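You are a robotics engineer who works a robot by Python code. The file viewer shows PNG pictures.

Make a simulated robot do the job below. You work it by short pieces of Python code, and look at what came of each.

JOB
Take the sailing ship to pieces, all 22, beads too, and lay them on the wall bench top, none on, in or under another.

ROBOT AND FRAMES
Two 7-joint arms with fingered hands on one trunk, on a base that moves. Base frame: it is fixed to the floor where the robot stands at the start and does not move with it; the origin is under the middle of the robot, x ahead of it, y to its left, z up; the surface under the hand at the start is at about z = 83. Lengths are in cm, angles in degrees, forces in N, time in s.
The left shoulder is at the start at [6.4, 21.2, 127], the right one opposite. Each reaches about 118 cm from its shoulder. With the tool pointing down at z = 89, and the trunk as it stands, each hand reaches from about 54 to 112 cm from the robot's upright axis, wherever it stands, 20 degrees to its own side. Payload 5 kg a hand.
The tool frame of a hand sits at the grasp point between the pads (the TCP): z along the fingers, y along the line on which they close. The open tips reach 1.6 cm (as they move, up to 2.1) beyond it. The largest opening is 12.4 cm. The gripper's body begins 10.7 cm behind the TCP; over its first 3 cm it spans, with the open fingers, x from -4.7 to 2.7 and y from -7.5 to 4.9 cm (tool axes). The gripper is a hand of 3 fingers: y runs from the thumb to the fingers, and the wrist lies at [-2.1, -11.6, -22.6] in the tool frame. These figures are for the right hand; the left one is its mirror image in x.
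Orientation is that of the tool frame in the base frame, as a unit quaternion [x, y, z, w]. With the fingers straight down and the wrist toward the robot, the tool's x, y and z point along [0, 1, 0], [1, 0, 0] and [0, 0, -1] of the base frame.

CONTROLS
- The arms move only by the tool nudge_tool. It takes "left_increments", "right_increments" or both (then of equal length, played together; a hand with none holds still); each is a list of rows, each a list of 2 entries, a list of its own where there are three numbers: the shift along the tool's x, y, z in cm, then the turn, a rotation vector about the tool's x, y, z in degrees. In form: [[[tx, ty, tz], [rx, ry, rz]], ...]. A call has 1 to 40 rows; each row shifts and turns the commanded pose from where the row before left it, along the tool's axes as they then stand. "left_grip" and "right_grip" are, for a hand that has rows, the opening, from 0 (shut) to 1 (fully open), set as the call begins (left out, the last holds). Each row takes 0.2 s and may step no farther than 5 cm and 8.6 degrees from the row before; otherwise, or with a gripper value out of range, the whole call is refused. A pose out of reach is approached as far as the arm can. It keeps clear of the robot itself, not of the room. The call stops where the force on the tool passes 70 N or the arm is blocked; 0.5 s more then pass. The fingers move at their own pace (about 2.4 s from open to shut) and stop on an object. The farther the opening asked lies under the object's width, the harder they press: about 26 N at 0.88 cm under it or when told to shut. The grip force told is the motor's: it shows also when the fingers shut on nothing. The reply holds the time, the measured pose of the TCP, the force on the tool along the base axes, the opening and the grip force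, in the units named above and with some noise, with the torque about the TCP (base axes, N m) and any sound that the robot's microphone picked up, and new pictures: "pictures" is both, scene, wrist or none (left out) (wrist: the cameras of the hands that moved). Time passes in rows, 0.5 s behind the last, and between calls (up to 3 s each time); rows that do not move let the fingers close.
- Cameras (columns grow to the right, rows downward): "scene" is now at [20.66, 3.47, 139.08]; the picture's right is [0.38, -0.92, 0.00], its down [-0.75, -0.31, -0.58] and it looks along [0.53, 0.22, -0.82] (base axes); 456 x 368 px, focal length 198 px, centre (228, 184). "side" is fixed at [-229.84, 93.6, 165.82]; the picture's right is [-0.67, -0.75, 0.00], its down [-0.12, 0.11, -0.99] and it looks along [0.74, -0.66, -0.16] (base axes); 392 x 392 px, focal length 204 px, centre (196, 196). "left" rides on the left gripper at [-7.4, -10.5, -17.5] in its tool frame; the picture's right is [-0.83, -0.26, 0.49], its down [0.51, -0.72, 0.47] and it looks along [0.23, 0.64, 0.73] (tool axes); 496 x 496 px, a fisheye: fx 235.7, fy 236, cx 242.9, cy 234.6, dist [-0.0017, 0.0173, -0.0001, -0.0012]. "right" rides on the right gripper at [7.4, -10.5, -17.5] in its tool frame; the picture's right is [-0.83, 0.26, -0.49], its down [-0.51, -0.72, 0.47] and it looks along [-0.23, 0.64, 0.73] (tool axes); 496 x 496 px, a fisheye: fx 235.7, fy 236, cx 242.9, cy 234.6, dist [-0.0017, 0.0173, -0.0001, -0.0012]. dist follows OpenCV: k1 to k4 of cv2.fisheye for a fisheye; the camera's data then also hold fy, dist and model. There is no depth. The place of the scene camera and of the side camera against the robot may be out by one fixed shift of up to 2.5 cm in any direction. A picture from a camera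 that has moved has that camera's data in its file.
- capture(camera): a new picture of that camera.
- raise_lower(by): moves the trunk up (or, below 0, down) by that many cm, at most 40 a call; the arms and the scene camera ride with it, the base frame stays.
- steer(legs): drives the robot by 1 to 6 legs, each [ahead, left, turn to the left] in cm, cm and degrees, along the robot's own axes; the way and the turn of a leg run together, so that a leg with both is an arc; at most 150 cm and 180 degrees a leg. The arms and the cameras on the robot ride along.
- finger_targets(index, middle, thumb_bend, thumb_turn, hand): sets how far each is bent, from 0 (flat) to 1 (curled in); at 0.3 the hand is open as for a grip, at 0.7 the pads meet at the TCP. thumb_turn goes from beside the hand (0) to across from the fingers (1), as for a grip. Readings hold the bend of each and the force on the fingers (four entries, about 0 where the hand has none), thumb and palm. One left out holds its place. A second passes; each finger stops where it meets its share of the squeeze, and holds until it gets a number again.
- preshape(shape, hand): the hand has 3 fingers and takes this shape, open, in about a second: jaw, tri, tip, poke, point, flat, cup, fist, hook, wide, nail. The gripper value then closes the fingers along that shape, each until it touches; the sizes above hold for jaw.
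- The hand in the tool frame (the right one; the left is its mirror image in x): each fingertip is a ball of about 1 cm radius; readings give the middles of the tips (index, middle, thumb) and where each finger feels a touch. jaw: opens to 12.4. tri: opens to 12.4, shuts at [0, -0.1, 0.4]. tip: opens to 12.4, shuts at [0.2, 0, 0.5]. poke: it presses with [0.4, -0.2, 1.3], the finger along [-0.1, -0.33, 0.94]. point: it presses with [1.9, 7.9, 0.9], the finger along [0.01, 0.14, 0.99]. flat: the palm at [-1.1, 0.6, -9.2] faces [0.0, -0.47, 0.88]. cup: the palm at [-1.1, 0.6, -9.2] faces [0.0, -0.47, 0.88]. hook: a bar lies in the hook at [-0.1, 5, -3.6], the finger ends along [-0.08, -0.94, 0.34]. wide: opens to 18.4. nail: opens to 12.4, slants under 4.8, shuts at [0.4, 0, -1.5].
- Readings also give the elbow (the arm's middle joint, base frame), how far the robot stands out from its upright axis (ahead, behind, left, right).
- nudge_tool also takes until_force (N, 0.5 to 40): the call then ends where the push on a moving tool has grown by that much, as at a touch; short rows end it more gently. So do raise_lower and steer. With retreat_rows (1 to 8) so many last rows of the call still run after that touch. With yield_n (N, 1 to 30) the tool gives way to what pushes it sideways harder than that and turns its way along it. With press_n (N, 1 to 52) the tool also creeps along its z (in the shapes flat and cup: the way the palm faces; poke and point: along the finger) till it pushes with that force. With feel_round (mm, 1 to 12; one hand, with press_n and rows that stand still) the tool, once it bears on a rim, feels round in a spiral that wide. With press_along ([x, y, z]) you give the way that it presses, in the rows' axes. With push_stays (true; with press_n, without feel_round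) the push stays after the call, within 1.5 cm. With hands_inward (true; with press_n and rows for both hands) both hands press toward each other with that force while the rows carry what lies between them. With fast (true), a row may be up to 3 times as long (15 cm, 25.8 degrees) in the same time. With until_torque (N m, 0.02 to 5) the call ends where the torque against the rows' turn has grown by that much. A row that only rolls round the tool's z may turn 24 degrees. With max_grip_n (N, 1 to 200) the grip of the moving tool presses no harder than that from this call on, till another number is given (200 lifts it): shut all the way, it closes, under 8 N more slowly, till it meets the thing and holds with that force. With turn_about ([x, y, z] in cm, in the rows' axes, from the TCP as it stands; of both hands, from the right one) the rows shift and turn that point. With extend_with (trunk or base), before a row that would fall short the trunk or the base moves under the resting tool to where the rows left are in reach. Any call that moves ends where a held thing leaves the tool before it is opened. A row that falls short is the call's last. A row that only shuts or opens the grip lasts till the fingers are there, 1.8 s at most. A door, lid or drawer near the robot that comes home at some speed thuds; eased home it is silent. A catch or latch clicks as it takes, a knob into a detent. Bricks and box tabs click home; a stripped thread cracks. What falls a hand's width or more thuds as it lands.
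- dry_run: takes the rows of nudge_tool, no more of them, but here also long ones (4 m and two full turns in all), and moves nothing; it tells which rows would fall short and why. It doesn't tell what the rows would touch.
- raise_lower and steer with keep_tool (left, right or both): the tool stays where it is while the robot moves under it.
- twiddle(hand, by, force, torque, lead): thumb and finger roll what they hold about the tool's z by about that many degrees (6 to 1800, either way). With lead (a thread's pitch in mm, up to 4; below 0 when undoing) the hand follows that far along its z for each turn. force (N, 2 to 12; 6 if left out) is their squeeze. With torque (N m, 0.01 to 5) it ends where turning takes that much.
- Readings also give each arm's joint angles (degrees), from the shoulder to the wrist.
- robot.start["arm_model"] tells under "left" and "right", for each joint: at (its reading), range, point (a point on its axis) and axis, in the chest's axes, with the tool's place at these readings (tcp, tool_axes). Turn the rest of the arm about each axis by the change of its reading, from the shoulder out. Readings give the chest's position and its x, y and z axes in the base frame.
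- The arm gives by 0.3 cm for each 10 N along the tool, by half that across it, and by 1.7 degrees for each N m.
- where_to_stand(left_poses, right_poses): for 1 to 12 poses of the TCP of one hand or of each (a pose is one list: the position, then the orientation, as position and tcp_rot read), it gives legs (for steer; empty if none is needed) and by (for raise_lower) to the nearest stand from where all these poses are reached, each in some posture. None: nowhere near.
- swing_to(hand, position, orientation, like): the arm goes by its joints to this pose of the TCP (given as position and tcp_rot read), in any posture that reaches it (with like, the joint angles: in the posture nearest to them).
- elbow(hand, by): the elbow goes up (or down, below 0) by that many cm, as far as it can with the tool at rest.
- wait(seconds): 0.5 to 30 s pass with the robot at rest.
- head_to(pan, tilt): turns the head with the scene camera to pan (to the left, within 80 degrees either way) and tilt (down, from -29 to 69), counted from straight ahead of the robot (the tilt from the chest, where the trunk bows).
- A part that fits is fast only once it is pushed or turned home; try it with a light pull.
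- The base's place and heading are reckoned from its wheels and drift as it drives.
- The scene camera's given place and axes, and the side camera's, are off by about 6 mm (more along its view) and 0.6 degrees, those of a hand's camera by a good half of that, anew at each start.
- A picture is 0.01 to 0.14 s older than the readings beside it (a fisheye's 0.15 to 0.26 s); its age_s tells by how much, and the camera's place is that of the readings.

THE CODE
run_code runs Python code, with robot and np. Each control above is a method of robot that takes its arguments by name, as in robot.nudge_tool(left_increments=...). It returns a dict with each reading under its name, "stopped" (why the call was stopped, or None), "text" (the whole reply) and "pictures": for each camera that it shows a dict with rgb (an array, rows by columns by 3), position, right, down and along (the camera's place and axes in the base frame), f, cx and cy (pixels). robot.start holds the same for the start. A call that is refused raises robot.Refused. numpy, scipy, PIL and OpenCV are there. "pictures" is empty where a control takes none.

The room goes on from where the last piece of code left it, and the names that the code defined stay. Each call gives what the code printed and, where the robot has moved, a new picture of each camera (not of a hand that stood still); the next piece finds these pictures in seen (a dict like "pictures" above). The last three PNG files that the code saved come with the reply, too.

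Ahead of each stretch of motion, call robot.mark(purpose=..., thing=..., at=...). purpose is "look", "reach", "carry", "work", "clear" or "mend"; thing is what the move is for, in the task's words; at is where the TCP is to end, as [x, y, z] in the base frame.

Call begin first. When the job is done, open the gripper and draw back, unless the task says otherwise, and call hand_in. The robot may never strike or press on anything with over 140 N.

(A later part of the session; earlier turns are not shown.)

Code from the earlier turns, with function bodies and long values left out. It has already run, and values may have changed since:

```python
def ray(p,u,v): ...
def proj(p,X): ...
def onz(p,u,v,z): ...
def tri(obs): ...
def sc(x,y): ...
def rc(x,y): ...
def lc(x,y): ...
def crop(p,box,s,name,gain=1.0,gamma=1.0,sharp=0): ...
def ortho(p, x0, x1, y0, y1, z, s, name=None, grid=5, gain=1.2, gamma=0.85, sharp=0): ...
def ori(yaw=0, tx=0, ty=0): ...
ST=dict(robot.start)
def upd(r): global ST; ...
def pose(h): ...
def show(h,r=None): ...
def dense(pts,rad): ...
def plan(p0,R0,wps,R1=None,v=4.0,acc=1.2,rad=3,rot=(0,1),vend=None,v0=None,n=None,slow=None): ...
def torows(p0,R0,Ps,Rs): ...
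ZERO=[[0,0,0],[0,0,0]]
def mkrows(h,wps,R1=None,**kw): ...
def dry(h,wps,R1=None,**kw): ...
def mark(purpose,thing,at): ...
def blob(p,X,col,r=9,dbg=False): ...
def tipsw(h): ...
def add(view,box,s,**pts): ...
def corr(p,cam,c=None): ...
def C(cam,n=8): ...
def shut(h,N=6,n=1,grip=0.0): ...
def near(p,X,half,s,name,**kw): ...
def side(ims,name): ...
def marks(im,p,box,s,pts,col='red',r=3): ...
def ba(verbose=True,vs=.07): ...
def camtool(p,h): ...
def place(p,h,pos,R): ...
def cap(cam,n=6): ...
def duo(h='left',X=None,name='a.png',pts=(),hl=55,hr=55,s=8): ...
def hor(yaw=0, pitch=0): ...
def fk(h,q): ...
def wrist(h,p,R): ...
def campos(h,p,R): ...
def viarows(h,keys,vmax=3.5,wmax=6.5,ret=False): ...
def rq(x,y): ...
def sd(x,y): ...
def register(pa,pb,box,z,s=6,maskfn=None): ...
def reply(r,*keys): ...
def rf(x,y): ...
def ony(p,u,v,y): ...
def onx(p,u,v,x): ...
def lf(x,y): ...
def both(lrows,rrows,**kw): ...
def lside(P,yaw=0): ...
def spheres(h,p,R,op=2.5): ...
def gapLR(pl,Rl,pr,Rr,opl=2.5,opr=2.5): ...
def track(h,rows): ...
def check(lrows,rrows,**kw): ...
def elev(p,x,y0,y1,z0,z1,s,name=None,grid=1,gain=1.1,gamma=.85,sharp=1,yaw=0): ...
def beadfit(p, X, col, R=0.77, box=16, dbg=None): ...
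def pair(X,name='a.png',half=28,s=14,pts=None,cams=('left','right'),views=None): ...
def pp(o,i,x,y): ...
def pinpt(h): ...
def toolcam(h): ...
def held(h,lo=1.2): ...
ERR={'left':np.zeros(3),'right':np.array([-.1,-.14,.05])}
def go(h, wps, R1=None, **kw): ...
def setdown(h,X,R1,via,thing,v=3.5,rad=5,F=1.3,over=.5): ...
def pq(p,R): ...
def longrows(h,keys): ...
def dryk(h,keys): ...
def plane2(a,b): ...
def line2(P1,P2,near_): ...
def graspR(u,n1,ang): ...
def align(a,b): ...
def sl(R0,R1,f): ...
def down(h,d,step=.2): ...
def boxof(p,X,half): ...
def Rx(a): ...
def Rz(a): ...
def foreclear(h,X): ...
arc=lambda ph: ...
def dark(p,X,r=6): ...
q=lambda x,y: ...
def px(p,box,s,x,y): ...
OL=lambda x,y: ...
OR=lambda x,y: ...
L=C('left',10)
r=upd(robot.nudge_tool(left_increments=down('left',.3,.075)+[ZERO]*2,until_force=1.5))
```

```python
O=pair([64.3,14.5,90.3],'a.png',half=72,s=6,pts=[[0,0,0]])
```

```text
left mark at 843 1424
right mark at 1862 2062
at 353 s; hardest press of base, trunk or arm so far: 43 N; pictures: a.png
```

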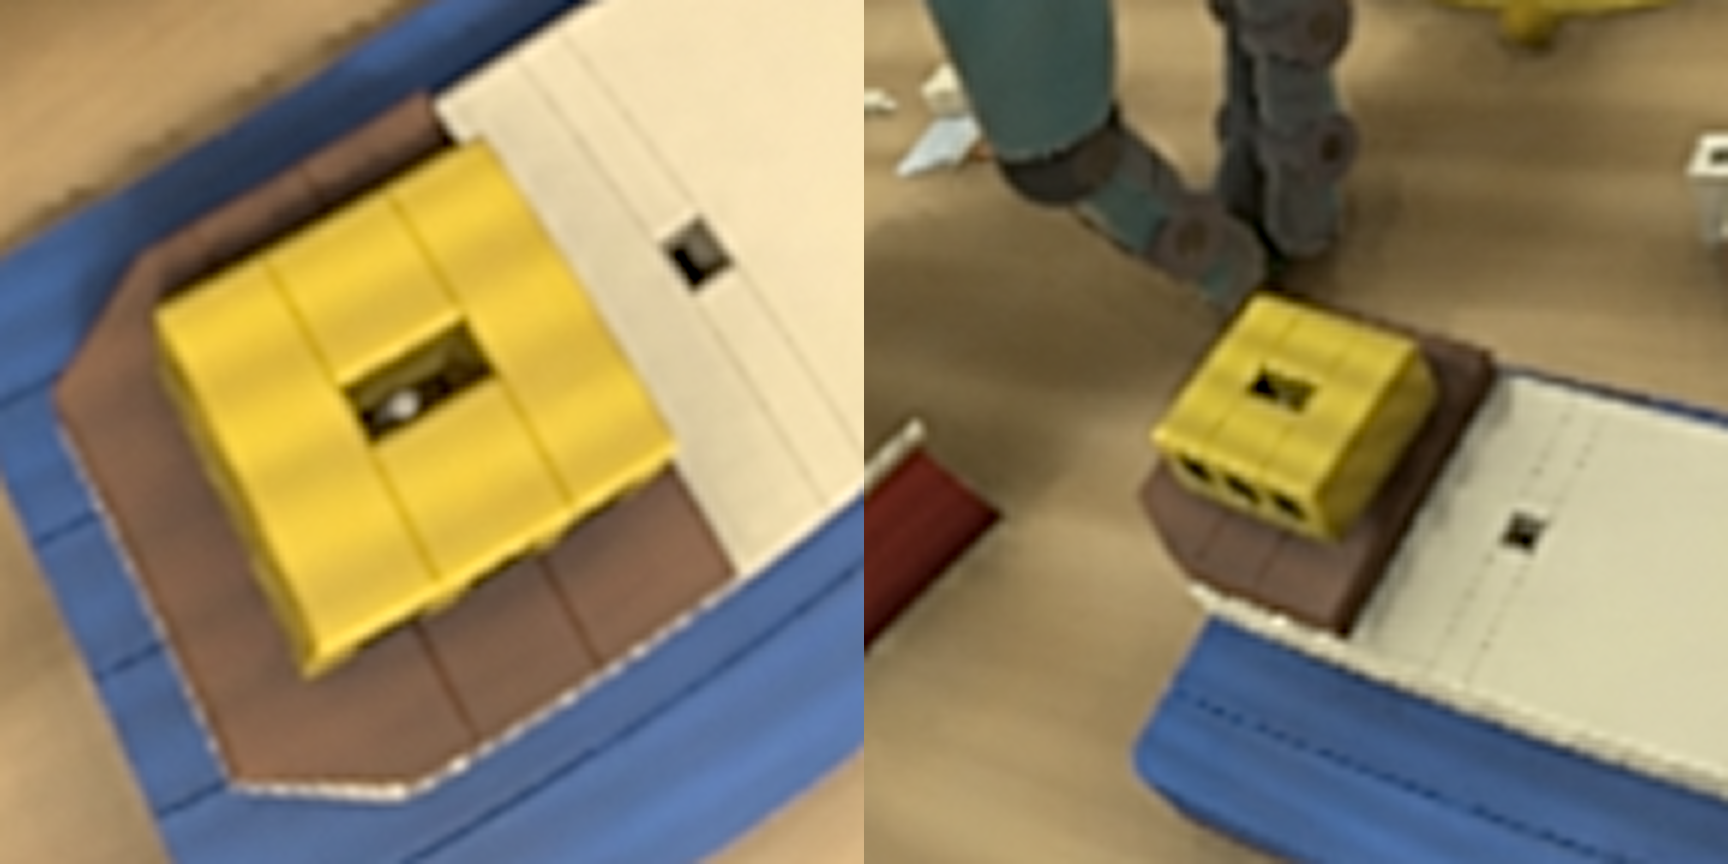

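```python
T=lambda a,b:[x.round(2) for x in tri([pp(O,0,*a),pp(O,1,*b)])]
cab=[T((155,308),(1256,293)),T((488,140),(1416,335)),T((682,445),(1325,482)),T((312,665),(1150,432))]
for c in cab: print('cab',c)
print('centre',np.mean([c[0] for c in cab],0))
print('q far-bow',T((428,90),(1490,352)))
print('q near-bow',T((738,576),(1335,615)))
print('q near-stern1',T((405,787),(1192,575)))
print('q near-stern2',T((235,780),(1135,492)))
print('hole',T((697,255),(1523,533)))
for nm,xy in [('q far-stern1',(140,252)),('q far-stern2',(55,388))]: print(nm,onz(*pp(O,0,*xy),90.2).round(2))
for nm,xy in [('slot',(338,385)),('slot',(463,315)),('slot',(500,370)),('slot',(373,445))]: print(nm,onz(*pp(O,0,*xy),91.25).round(2))
print('pin',[onz(*pp(O,0,400,403),z).round(2) for z in (90,90.5,91)])
```

```text
cab [array([66.36, 16.11, 91.42]), array([0.07, 0.07])]
cab [array([65.95, 12.77, 91.19]), array([0.04, 0.04])]
cab [array([62.95, 13.08, 91.1 ]), array([0.1, 0.1])]
cab [array([63.26, 16.62, 91.3 ]), array([0.03, 0.03])]
centre [64.63 14.64 91.25]
q far-bow [array([67.07, 12.29, 89.73]), array([0.06, 0.06])]
q near-bow [array([61.64, 12.83, 89.63]), array([0.02, 0.02])]
q near-stern1 [array([61.98, 16.23, 89.1 ]), array([0.01, 0.01])]
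q near-stern2 [array([62.86, 17.52, 89.97]), array([0.04, 0.04])]
hole [array([64.21, 10.8 , 88.77]), array([0.04, 0.04])]
q far-stern1 [67.38 15.7  90.2 ]
q far-stern2 [66.75 17.06 90.2 ]
slot [65.02 15.2  91.25]
slot [64.85 14.   91.25]
slot [64.29 14.04 91.25]
slot [64.45 15.25 91.25]
pin [array([64.81, 14.54, 90.  ]), array([64.72, 14.67, 90.5 ]), array([64.63, 14.81, 91.  ])]
at 353 s; hardest press of base, trunk or arm so far: 43 N; pictures: none, as the robot has not moved
```

```python
p,R=pose('left')
RC=Rz(-6)@Rx(2.5)@ori(0,0,0); XC=np.array([64.63,14.64,91.53])
wps=[p+[0,0,5],[70,19.5,94.6],XC+[0,0,3.0],XC]
rows=[ZERO]*2+mkrows('left',wps,RC,v=2.6,acc=.7,rad=2.5)
ok,g=check(rows,[ZERO],opl=.36); print(len(rows),g)
```

```text
gaps [14. 14. 14. 13. 13. 12. 11.  9.  7.  5.  3.  1.  1.  1.]
every row is in reach
14 0.7866332237135047
at 353 s; hardest press of base, trunk or arm so far: 43 N; pictures: scene, side
```

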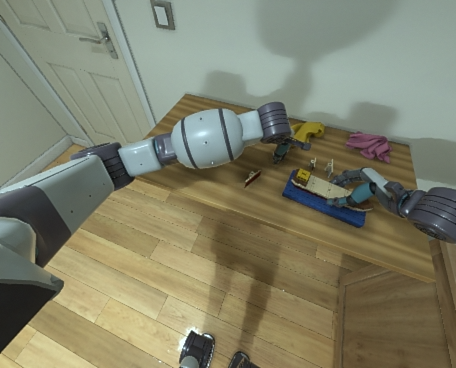

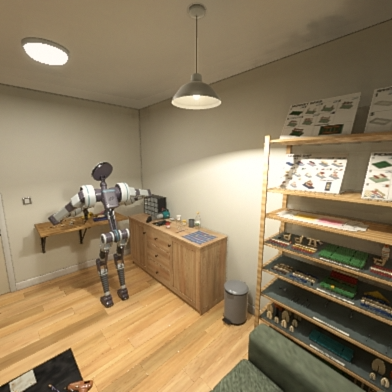

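```python
wps=[p+[0,0,5],[70,19.5,95.2],XC+[0,0,3.9],XC+[0,0,.1]]
rows=mkrows('left',wps,RC,v=2.2,acc=.55,rad=1.8)
print(np.array([t[0] for t in track('left',rows)]).round(1))
mark('clear','stern green bead',p+[0,0,5])
r=upd(robot.nudge_tool(left_increments=[ZERO],left_grip=0.36)); show('left',r)
mark('reach','cabin',XC)
r=upd(robot.nudge_tool(left_increments=rows+[ZERO]*2)); show('left',r); show('right',r); print(tipsw('left').round(2))
O=pair([64.63,14.64,91],'a.png',half=42,s=10,pts=list(tipsw('left')))
Rr=C('right',8); near(Rr,np.array([73.9,24,83.7]),25,14,'b.png')
```

```text
[[73.8 24.1 85.4]
 [73.8 24.1 86.4]
 [73.8 24.1 87.9]
 [73.6 23.8 89.9]
 [72.7 22.7 91.5]
 [71.7 21.5 93. ]
 [70.6 20.2 94.4]
 [69.2 18.8 95.2]
 [67.6 17.3 95.3]
 [66.  15.9 95.4]
 [64.8 14.7 94.5]
 [64.6 14.6 93.1]
 [64.6 14.6 92.1]
 [64.6 14.6 91.6]]
left t 355.1 pos [73.85 24.07 84.98] rot [-0.97  0.49 -4.62] F [-0.1, 0.2, 0.8] T [0.0, -0.02, -0.01] gap 4.42 grip 0.0 ff [0.0, 0.1, 0.0, 0.0, 0.0, 0.0] stop None []
left t 358.4 pos [64.55 14.73 91.65] rot [ 2.35 -0.57 -6.  ] F [-0.1, 1.0, -0.1] T [-0.01, 0.02, 0.01] gap 4.43 grip 0.1 ff [0.1, 0.1, 0.0, 0.0, 0.1, 0.1] stop None []
right t 358.4 pos [63.53  4.31 88.08] rot [34.57  0.66 -3.7 ] F [0.4, -0.2, -0.8] T [-0.03, -0.06, -0.07] gap 4.9 grip 12.1 ff [7.0, 4.9, 0.1, 0.0, 10.9, 0.0] stop None []
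[[67.69 13.24 91.1 ]
 [67.88 15.67 91.23]
 [61.29 15.05 91.19]]
left mark at 427 109
left mark at 231 227
left mark at 509 740
right mark at 1511 208
right mark at 1322 167
right mark at 1070 692
b.png box (110, 191) s 14
at 358 s; hardest press of base, trunk or arm so far: 43 N; pictures: scene, left, side, a.png, b.png
```

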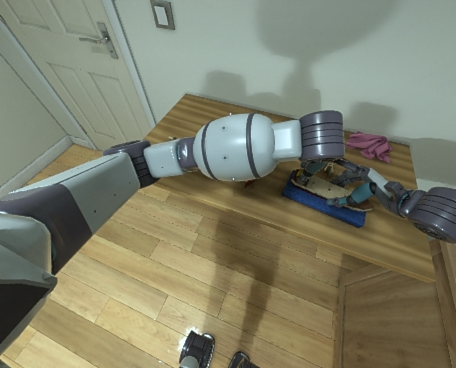

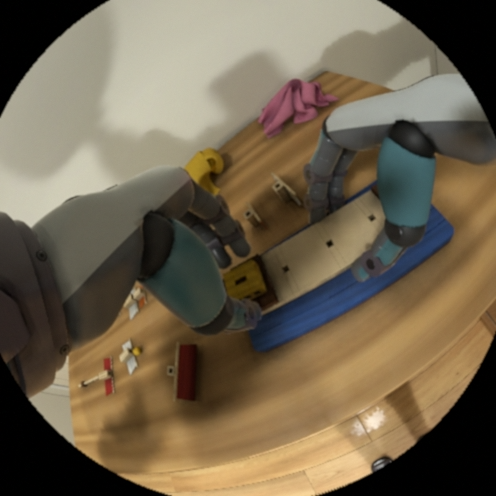

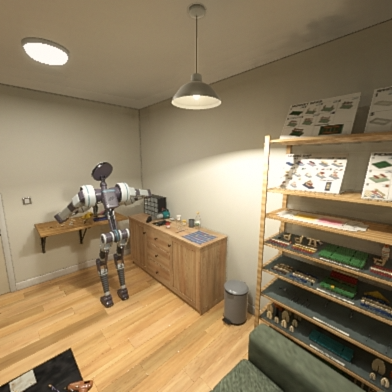

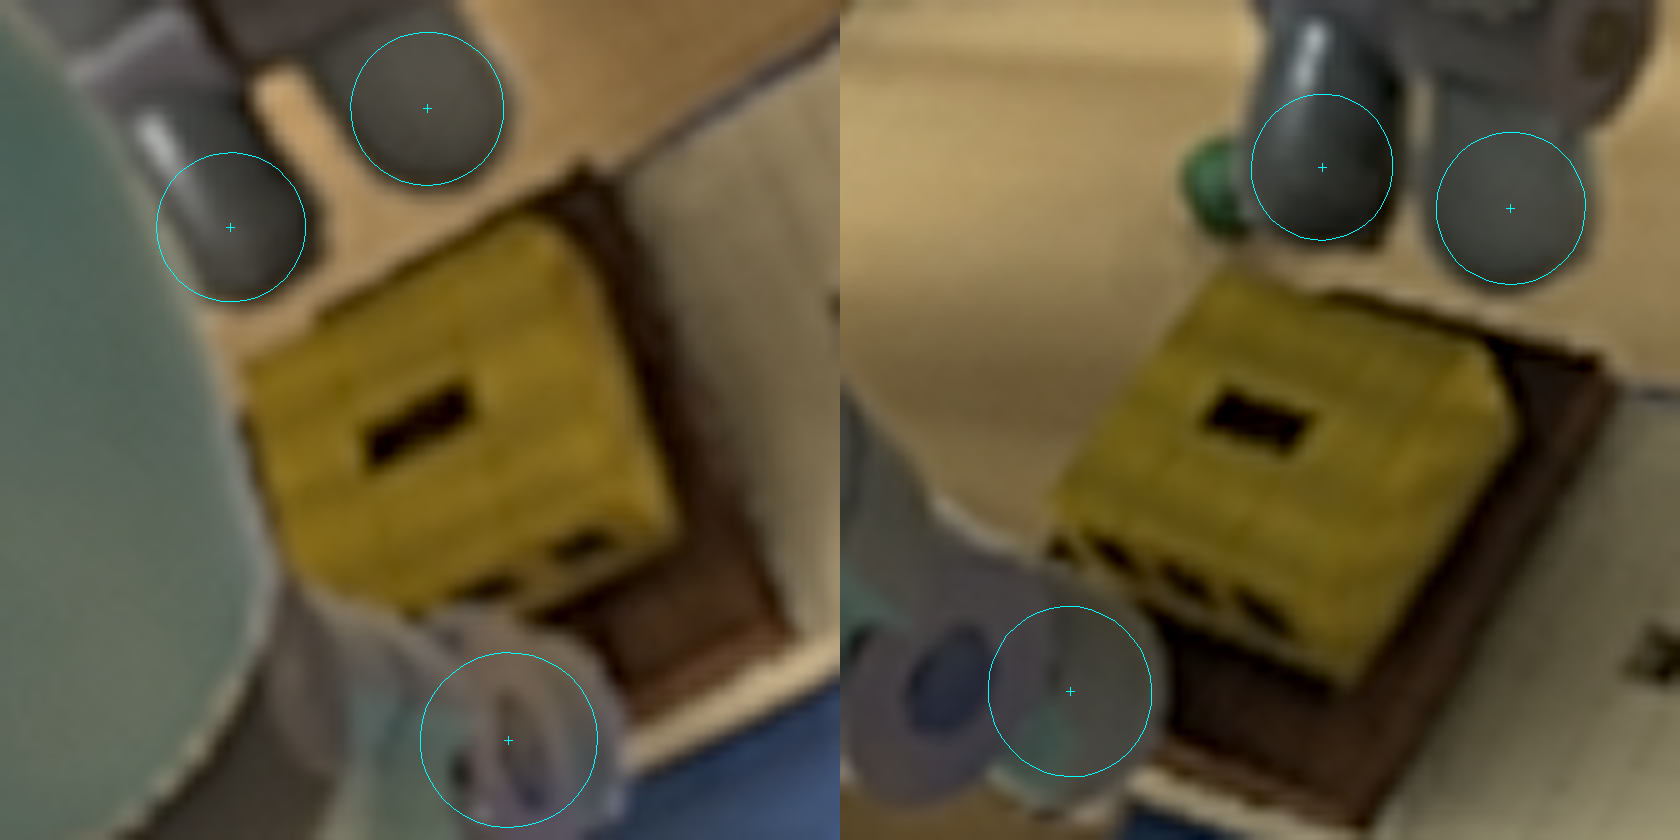

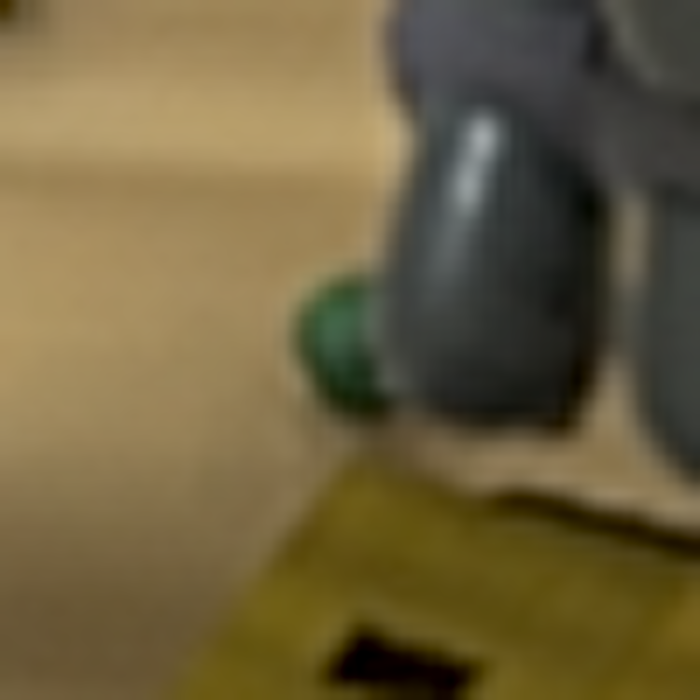

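```python
p,R=pose('left')
rows=[[(R.T@np.array([0.03,-0.02,-.09])).tolist(),[0,0,0]]]*2
r=upd(robot.nudge_tool(left_increments=rows,until_force=2)); show('left',r); print(tipsw('left').round(2))
mark('work','cabin',pose('left')[0])
r=shut('left',5,n=1); show('right',r); print(ST['left_fingertips'],ST['left_touch'])
p,R=pose('left'); print([None if t is None else (p+R@np.array(t)).round(2) for t in ST['left_touch']])
```

```text
left t 359.1 pos [64.63 14.66 91.49] rot [ 2.43 -0.49 -6.  ] F [0.4, 0.1, 0.0] T [0.01, -0.01, 0.0] gap 4.43 grip 0.1 ff [0.0, 0.0, 0.0, 0.0, 0.1, 0.0] stop None []
[[67.76 13.17 90.93]
 [67.96 15.6  91.06]
 [61.37 14.98 91.04]]
left t 360.4 pos [64.76 14.81 91.41] rot [ 2.43 -0.49 -6.  ] F [0.9, 1.2, 0.0] T [-0.05, 0.03, 0.01] gap 2.86 grip 5.2 ff [1.1, 2.6, 0.1, 0.1, 3.5, 0.0] stop None []
  tips [[67.01, 13.44, 90.95], [67.03, 15.83, 91.02], [62.26, 15.18, 91.02]]
right t 360.4 pos [63.53  4.31 88.07] rot [34.57  0.66 -3.7 ] F [0.5, 0.8, 0.5] T [-0.01, -0.05, -0.05] gap 4.9 grip 12.1 ff [7.0, 4.9, 0.1, 0.0, 10.9, 0.0] stop None []
[[-1.15, 2.38, 0.43], [1.23, 2.15, 0.46], [0.09, -2.53, 0.38]] [[-1.27, 1.51, 0.47], [1.31, 1.46, 0.49], [-0.04, -1.71, 0.41]]
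[array([66.13, 13.41, 90.9 ]), array([66.35, 15.98, 90.99]), array([63.06, 14.97, 90.99])]
at 360 s; hardest press of base, trunk or arm so far: 43 N; pictures: scene, left, side
```

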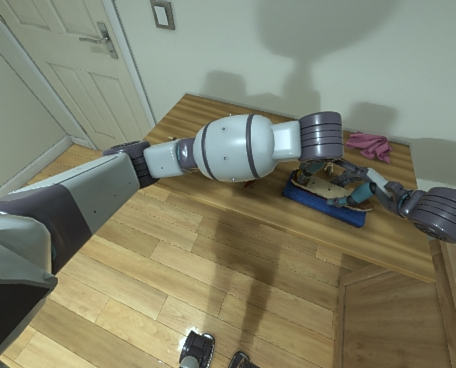

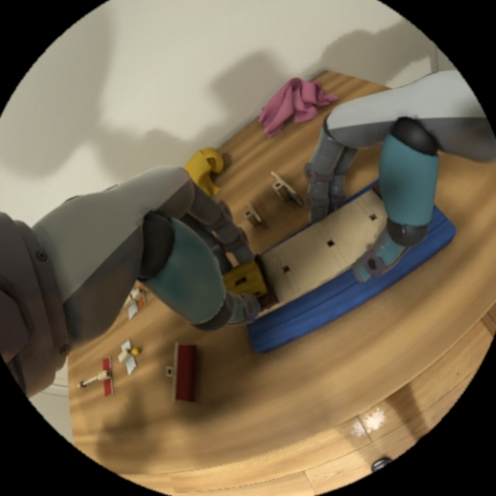

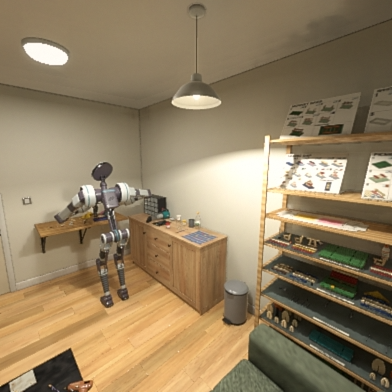

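```python
ERR['left']=np.zeros(3)
X=np.array([73.0,31.8,84.6]); R1=Rz(-6)@Rx(-2.3)@ori(0,0,0)
mark('carry','cabin',X)
r=upd(robot.nudge_tool(left_increments=down('left',-1.8,.45),until_force=4)); show('left',r); print(ST['left_touch'])
if not r['stopped'] and ST['left_finger forces'][4]>1.5 and ST['left_finger_gap']>2.5:
    p,R=pose('left')
    r=go('left',[p+[0.2,0.5,.6],[69.5,24,92.8],[73,31.8,88.5],X+[0,0,.55]],R1,v=2.8,acc=.8,rad=3)
    r=upd(robot.nudge_tool(left_increments=down('left',1.0,.15),until_force=1.3)); show('left',r); print(tipsw('left').round(2),ST['left_touch'])
```

```text
left t 361.6 pos [64.52 14.55 93.24] rot [ 2.27 -0.65 -6.  ] F [0.0, -0.6, 0.6] T [-0.01, -0.01, 0.0] gap 2.71 grip 5.1 ff [1.5, 2.7, 0.1, 0.0, 4.4, 0.0] stop None []
[[-1.33, 1.52, 0.49], [1.18, 1.36, 0.46], [0.05, -1.65, 0.46]]
left t 364.5 pos [73.03 32.05 85.17] rot [-1.86  0.24 -6.  ] F [0.0, 0.3, 0.8] T [0.02, 0.03, -0.01] gap 2.71 grip 4.9 ff [1.7, 2.9, 0.0, 0.0, 4.3, 0.0] stop None []
left t 366.1 pos [73.15 32.04 84.76] rot [-1.86  0.24 -6.  ] F [-0.5, 0.8, 0.2] T [-0.01, -0.01, -0.03] gap 2.71 grip 5.7 ff [1.6, 3.0, 0.1, 0.1, 4.6, 0.0] stop stopped in row 5 (left hand): the force on the tool changed by as much as was asked; the commanded pose now lies on the row's line, as far along as the tool got []
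[[75.27 30.57 84.3 ]
 [75.41 33.02 84.25]
 [70.64 32.38 84.38]] [[-1.38, 1.49, 0.51], [1.23, 1.34, 0.47], [0.01, -1.68, 0.44]]
at 366 s; hardest press of base, trunk or arm so far: 43 N; pictures: scene, left, side
```

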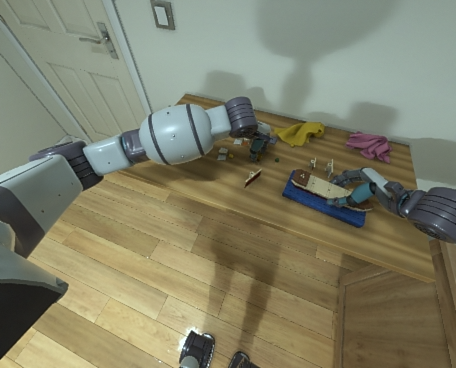

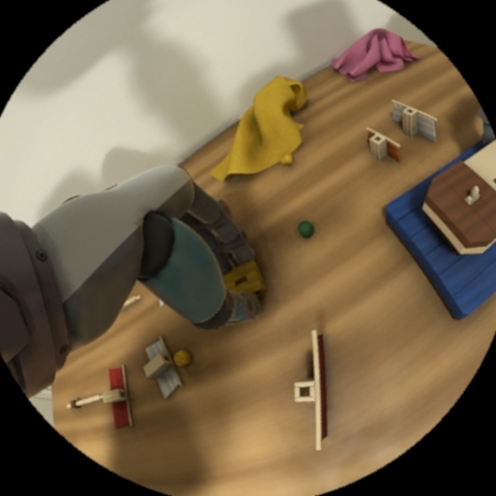

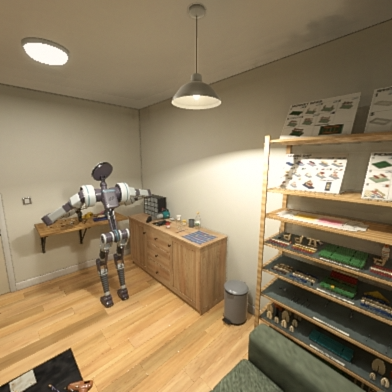

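```python
O=pair([64.5,14.8,89.3],'a.png',half=54,s=8,pts=[[0,0,0]])
L=C('left',10); near(L,np.array([84.4,20.5,83.7]),25,14,'b.png')
```

```text
left mark at 553 2335
right mark at 2037 2569
b.png box (261, 134) s 14
at 366 s; hardest press of base, trunk or arm so far: 43 N; pictures: a.png, b.png
```

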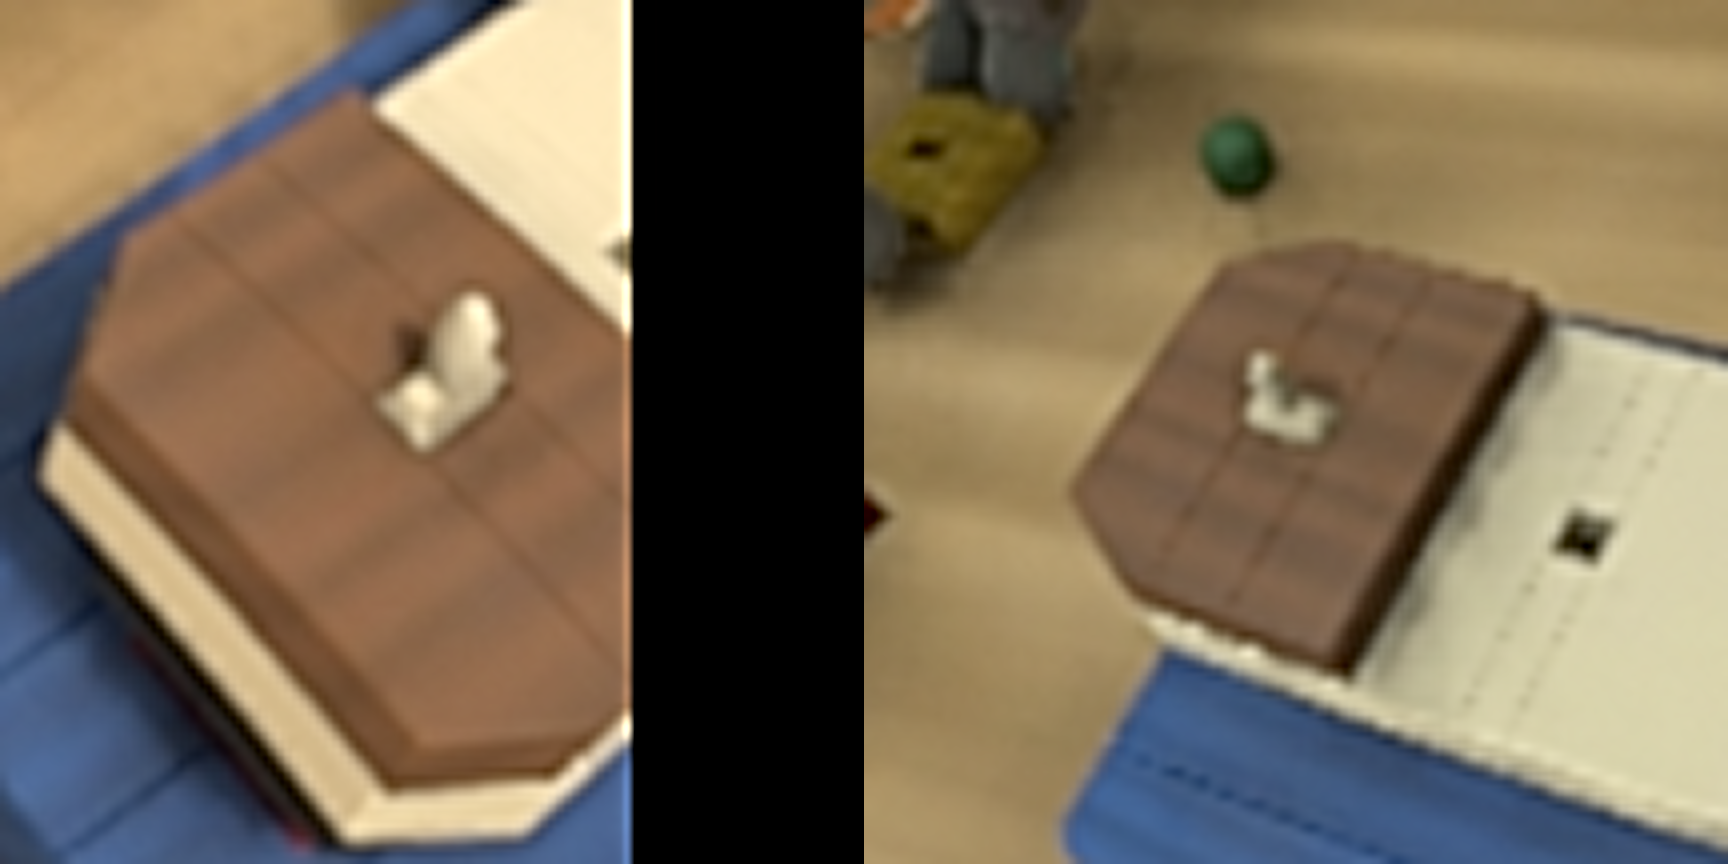

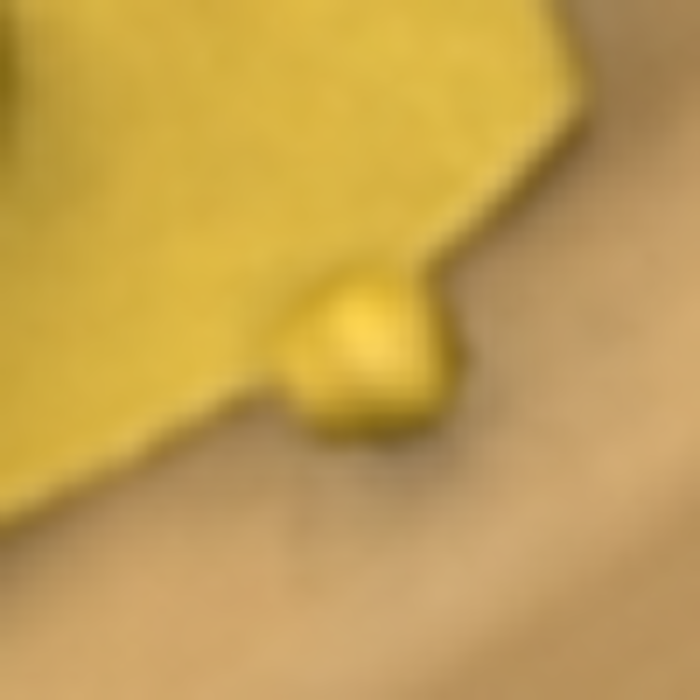

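```python
T=lambda a,b:[x.round(2) for x in tri([pp(O,0,*a),pp(O,1,*b)])]
print('far-bow',T((355,88),(1533,292)))
print('far-stern1',T((125,237),(1335,237)))
print('far-stern2',T((80,378),(1228,265)))
print('near-stern2',T((420,748),(1068,492)))
print('near-stern1',T((572,735),(1128,588)))
print('pin',T((478,305),(1260,362)))
for nm,xy,z in [('near-bow',(1333,660),89.65),('near-bow bottom',(1350,682),88.9)]: print(nm,onz(*pp(O,1,*xy),z).round(2))
for nm,xy,z in [('deck ns2 top',(368,795),89.25),('deck ns1 top',(550,782),89.15),('deck fs2 top',(62,425),89.25),('deck ns2 bot',(340,843),88.35),('deck ns1 bot',(530,838),88.25),('deck fs2 bot',(38,480),88.35)]: print(nm,onz(*pp(O,0,*xy),z).round(2))
```

```text
far-bow [array([67.12, 12.43, 89.67]), array([0.04, 0.04])]
far-stern1 [array([67.52, 15.73, 89.76]), array([0.01, 0.01])]
far-stern2 [array([66.83, 17.21, 89.75]), array([0.02, 0.02])]
near-stern2 [array([62.83, 17.57, 89.8 ]), array([0.05, 0.05])]
near-stern1 [array([61.99, 16.2 , 89.4 ]), array([0.12, 0.12])]
pin [array([64.61, 14.86, 90.83]), array([0.05, 0.05])]
near-bow [61.45 12.72 89.65]
near-bow bottom [61.56 12.88 88.9 ]
deck ns2 top [62.97 17.82 89.25]
deck ns1 top [62.01 16.43 89.15]
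deck fs2 top [66.85 17.32 89.25]
deck ns2 bot [62.95 17.73 88.35]
deck ns1 bot [61.85 16.29 88.25]
deck fs2 bot [66.96 17.32 88.35]
at 366 s; hardest press of base, trunk or arm so far: 43 N; pictures: none, as the robot has not moved
```

```python
p,R=pose('left')
RQ=Rz(-7)@Rx(2.5)@ori(0,0,0); XQ=np.array([64.6,14.35,89.9])
wps=[p+[0,0,4.5],[69.5,23,94.2],XQ+[0,0,4.3],XQ]
rows=mkrows('left',wps,RQ,v=2.4,acc=.55,rad=1.8)
print(np.array([t[0] for t in track('left',rows)]).round(1))
ok,g=check(rows,[ZERO],opl=.56)
if ok and g>=-0.1:
    mark('clear','cabin',p+[0,0,4.5])
    r=upd(robot.nudge_tool(left_increments=[ZERO],left_grip=0.34)); show('left',r)
    mark('reach','quarterdeck',XQ)
    r=upd(robot.nudge_tool(left_increments=rows+[ZERO]*2,left_grip=0.55)); show('left',r); show('right',r); print(tipsw('left').round(2))
    O=pair([64.6,14.3,89.5],'a.png',half=54,s=8,pts=list(tipsw('left')))
```

```text
[[73.2 32.  85.2]
 [73.2 32.  86.2]
 [73.1 32.  87.7]
 [72.9 31.3 89.5]
 [72.1 29.5 90.7]
 [71.3 27.5 91.7]
 [70.5 25.6 92.8]
 [69.7 23.6 93.8]
 [68.7 21.6 94.2]
 [67.5 19.5 94.2]
 [66.4 17.5 94.2]
 [65.2 15.5 94.2]
 [64.6 14.4 92.8]
 [64.6 14.4 91.3]
 [64.6 14.4 90.3]
 [64.6 14.4 89.9]]
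gaps [21. 21. 21. 20. 18. 16. 14. 12.  9.  7.  5.  3.  1.  1.  0.  0.]
every row is in reach
left t 367.4 pos [73.16 32.04 84.74] rot [-1.86  0.24 -6.  ] F [0.2, 0.0, -0.7] T [0.03, 0.01, 0.04] gap 3.93 grip 0.0 ff [0.0, 0.0, 0.1, 0.0, 0.1, 0.0] stop None []
left t 371.1 pos [64.51 14.2  89.93] rot [ 2.43 -0.16 -6.81] F [-0.5, -0.2, -0.7] T [0.0, 0.01, 0.03] gap 6.45 grip 0.0 ff [0.1, 0.0, 0.1, 0.0, 0.1, 0.0] stop None []
right t 371.1 pos [63.53  4.31 88.08] rot [34.57  0.66 -3.7 ] F [0.1, 0.3, 0.6] T [0.01, -0.08, -0.06] gap 4.9 grip 12.2 ff [6.9, 4.7, 0.0, 0.1, 10.9, 0.0] stop None []
[[68.65 12.45 89.45]
 [69.1  15.   89.49]
 [60.17 14.71 89.54]]
left mark at 443 114
left mark at 281 206
left mark at 552 778
right mark at 1549 223
right mark at 1401 181
right mark at 1125 732
at 371 s; hardest press of base, trunk or arm so far: 43 N; pictures: scene, left, side, a.png
```

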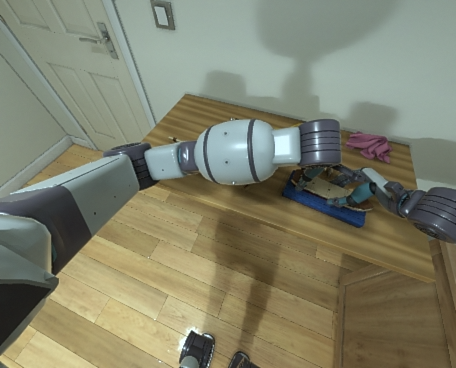

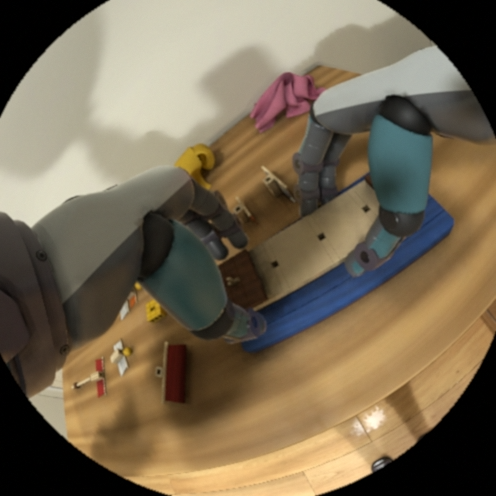

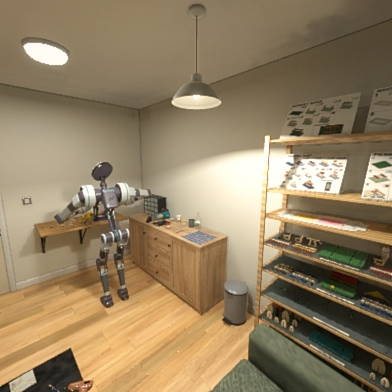

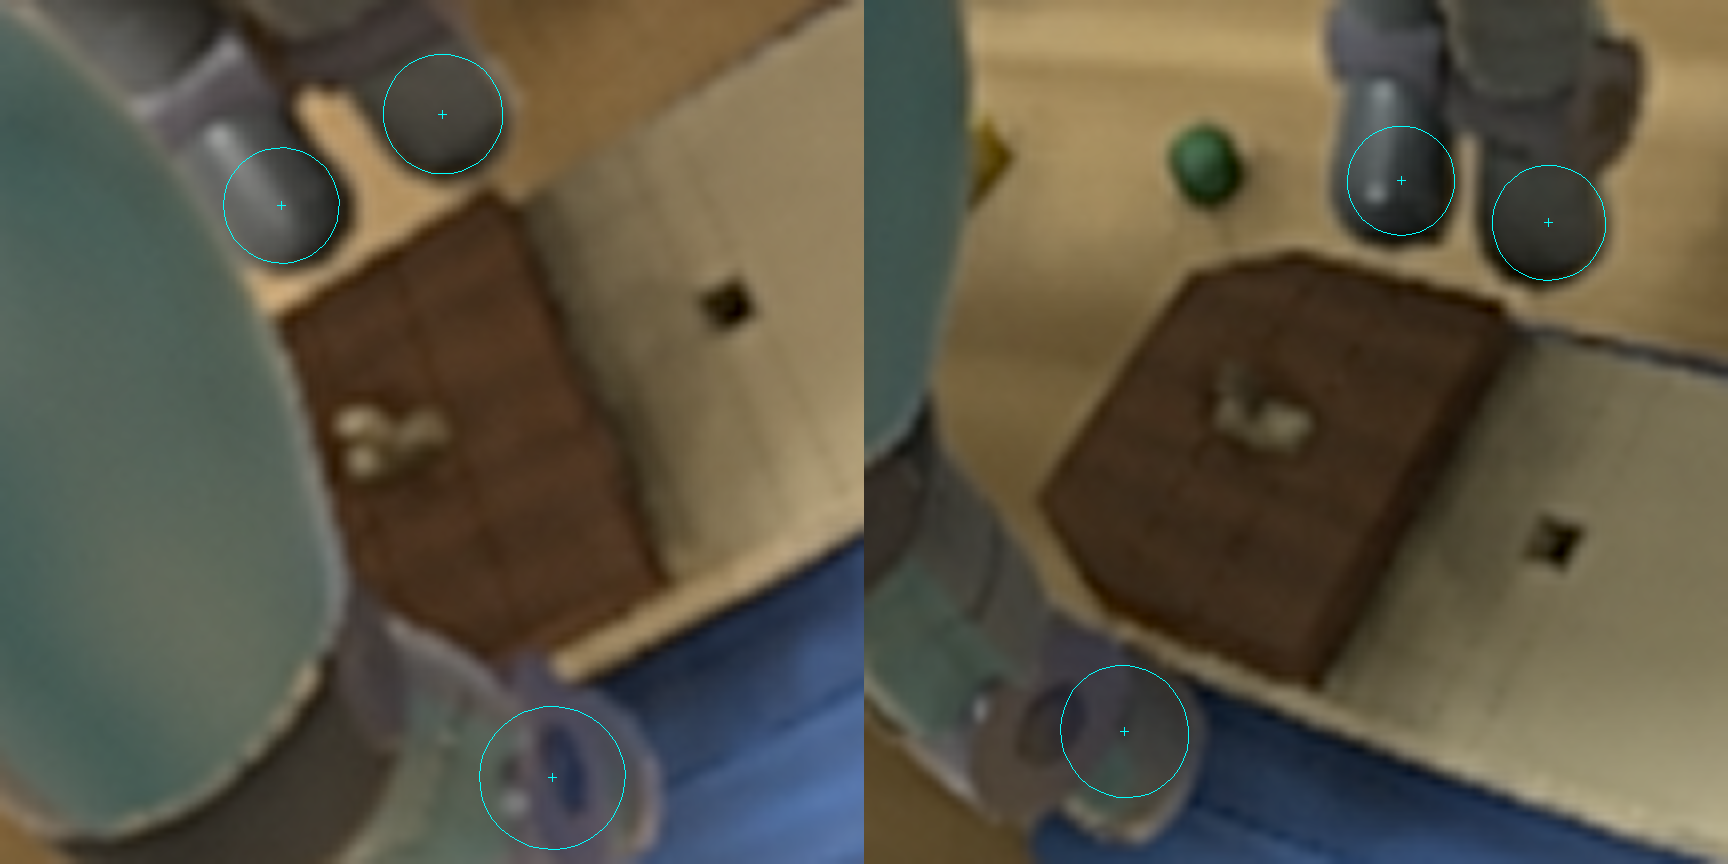

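```python
p,R=pose('left')
rows=[[(R.T@np.array([0.05,0.12,-.05])).tolist(),[0,0,0]]]*2
r=upd(robot.nudge_tool(left_increments=rows)); show('left',r); print(tipsw('left').round(2))
mark('work','quarterdeck',pose('left')[0])
r=shut('left',5,n=1); show('right',r); print(ST['left_fingertips'],ST['left_touch'])
p,R=pose('left'); print([None if t is None else (p+R@np.array(t)).round(2) for t in ST['left_touch']])
```

```text
left t 371.8 pos [64.7  14.37 89.79] rot [ 2.43 -0.16 -6.81] F [0.1, -0.5, -0.1] T [0.01, 0.02, -0.01] gap 6.45 grip 0.0 ff [0.0, 0.0, 0.1, 0.0, 0.0, 0.0] stop None []
[[68.84 12.62 89.31]
 [69.29 15.17 89.35]
 [60.36 14.88 89.4 ]]
left t 373.0 pos [64.68 14.37 89.79] rot [ 2.43 -0.16 -6.81] F [-0.5, -0.7, 0.2] T [-0.01, -0.04, 0.01] gap 5.18 grip 5.1 ff [2.1, 1.9, 0.1, 0.1, 4.5, 0.0] stop None []
  tips [[68.04, 12.8, 89.17], [68.28, 15.29, 89.3], [61.0, 14.82, 89.4]]
right t 373.0 pos [63.53  4.31 88.07] rot [34.57  0.66 -3.7 ] F [-0.1, -0.7, -0.6] T [-0.01, -0.09, -0.03] gap 4.9 grip 11.9 ff [7.2, 5.1, 0.1, 0.0, 10.7, 0.1] stop None []
[[-1.19, 3.52, 0.57], [1.32, 3.47, 0.55], [-0.01, -3.71, 0.39]] [[-1.22, 2.77, 0.53], [1.22, 2.77, 0.57], [0.03, -2.78, 0.42]]
[array([67.29, 12.85, 89.21]), array([67.58, 15.28, 89.27]), array([61.93, 14.75, 89.37])]
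at 373 s; hardest press of base, trunk or arm so far: 43 N; pictures: scene, left, side
```

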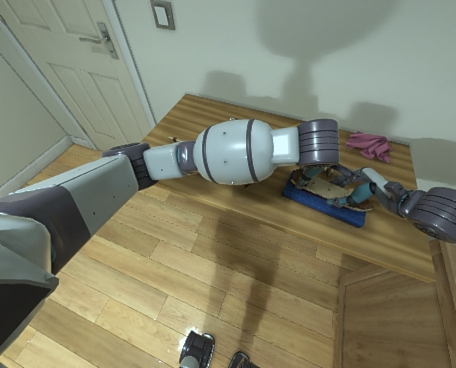

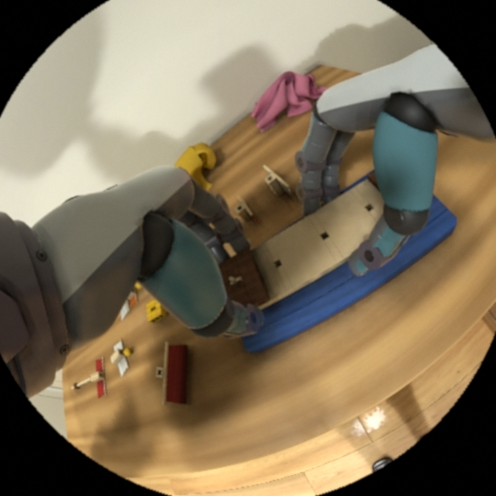

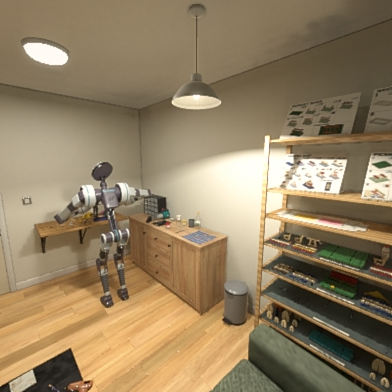

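```python
X=np.array([57.3,39.0,84.6]); R1=Rz(-7)@Rx(-2)@ori(0,0,0)
mark('carry','quarterdeck',X)
r=upd(robot.nudge_tool(left_increments=down('left',-2.8,.4),until_force=4)); show('left',r); show('right',r); print(ST['left_touch'])
Rr=C('right',8); near(Rr,np.array([64.5,14.5,90.5]),60,7,'b.png')
```

```text
left t 375.0 pos [64.53 14.44 92.68] rot [ 2.43 -0.16 -6.81] F [-0.3, -0.9, -0.2] T [-0.04, 0.05, 0.02] gap 5.2 grip 4.6 ff [2.3, 2.5, 0.1, 0.0, 4.8, 0.1] stop None []
right t 375.0 pos [63.54  4.31 88.07] rot [34.57  0.66 -3.7 ] F [0.7, -0.1, -0.5] T [0.03, -0.08, -0.06] gap 4.9 grip 12.3 ff [7.3, 5.2, 0.0, 0.0, 10.7, 0.1] stop None []
[[-1.22, 2.81, 0.46], [1.21, 2.71, 0.51], [0.01, -2.77, 0.28]]
b.png box (81, 183) s 7
at 375 s; hardest press of base, trunk or arm so far: 43 N; pictures: scene, left, side, b.png
```

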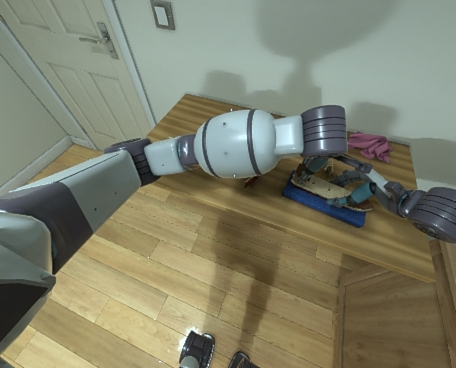

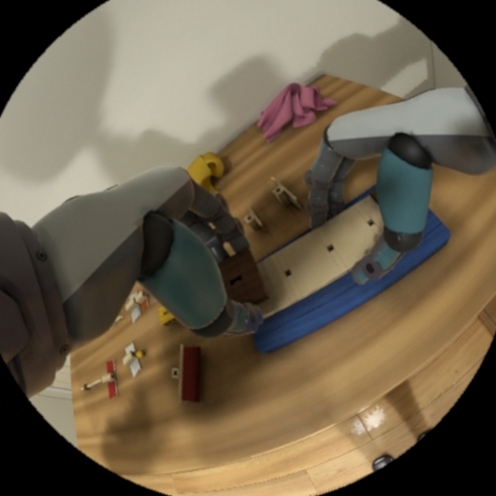

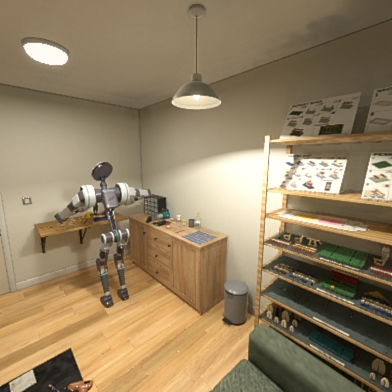

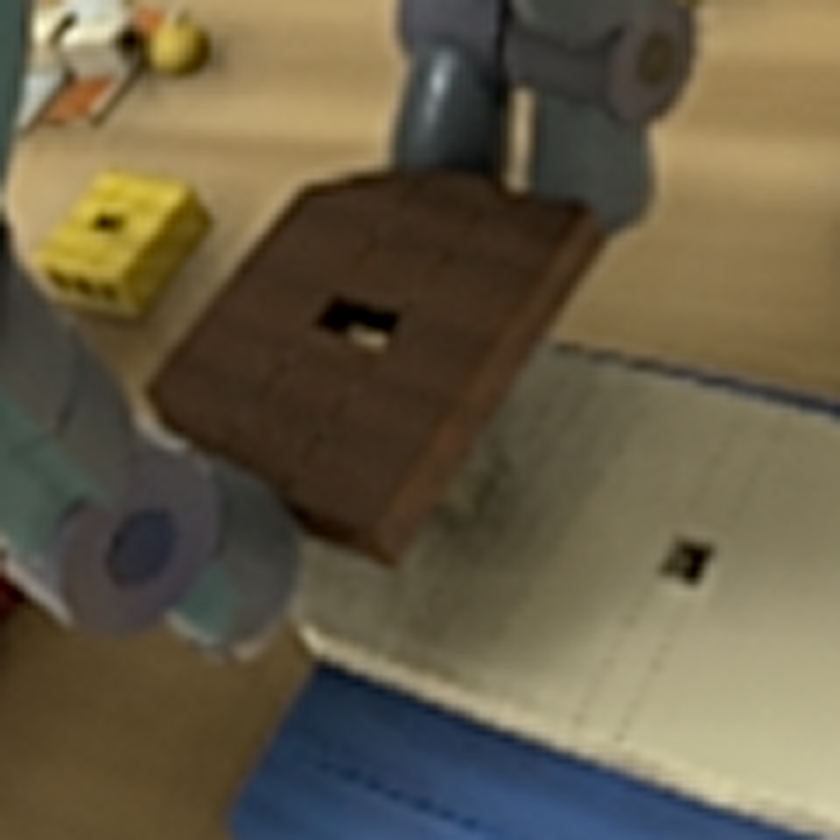

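```python
p,R=pose('left')
lrows=mkrows('left',[p+[-0.3,2,.4],[59.5,31,92.8],[57.3,39,90],X+[0,0,.6]],R1,v=3.0,acc=.8,rad=3)
rrows=[ZERO]*2+down('right',.5,.07)
ok,g=check(lrows,rrows,opl=.45)
if ok:
    r=both(lrows,rrows)
    r=upd(robot.nudge_tool(left_increments=down('left',1.0,.15),until_force=1.6)); show('left',r); print(tipsw('left').round(2),ST['left_touch'])
    Rr=C('right',8); near(Rr,np.array([64,7,88]),130,3,'b.png')
```

```text
gaps [ 2.  3.  5.  8. 10. 13. 16. 19. 22. 25. 27. 27. 27. 27.]
every row is in reach
left t 378.1 pos [57.28 39.   85.02] rot [-2.03  0.08 -7.06] F [0.2, -0.8, -0.5] T [-0.03, -0.03, -0.01] gap 5.1 grip 5.3 ff [2.5, 2.6, 0.0, 0.1, 4.9, 0.0] stop None []
right t 378.1 pos [63.58  4.15 87.89] rot [34.48  0.08 -3.46] F [-0.2, 0.5, 8.7] T [-0.05, -0.23, -0.04] gap 4.94 grip 12.4 ff [6.5, 11.3, 0.1, 0.1, 12.3, 0.1] stop None []
left t 379.7 pos [57.33 39.08 84.7 ] rot [-1.95  0.   -7.06] F [-0.7, 0.3, 1.7] T [0.02, -0.03, 0.01] gap 5.04 grip 4.7 ff [2.0, 3.5, 0.0, 0.0, 4.9, 0.0] stop stopped in row 6 (left hand): the force on the tool changed by as much as was asked; the commanded pose now lies on the row's line, as far along as the tool got []
[[60.77 37.46 84.21]
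 [60.93 39.94 84.11]
 [53.73 39.67 84.22]] [[-1.23, 2.81, 0.51], [1.4, 2.95, 0.86], [0.1, -2.72, 0.38]]
b.png box (84, 143) s 3
at 380 s; hardest press of base, trunk or arm so far: 43 N; pictures: scene, left, side, b.png
```

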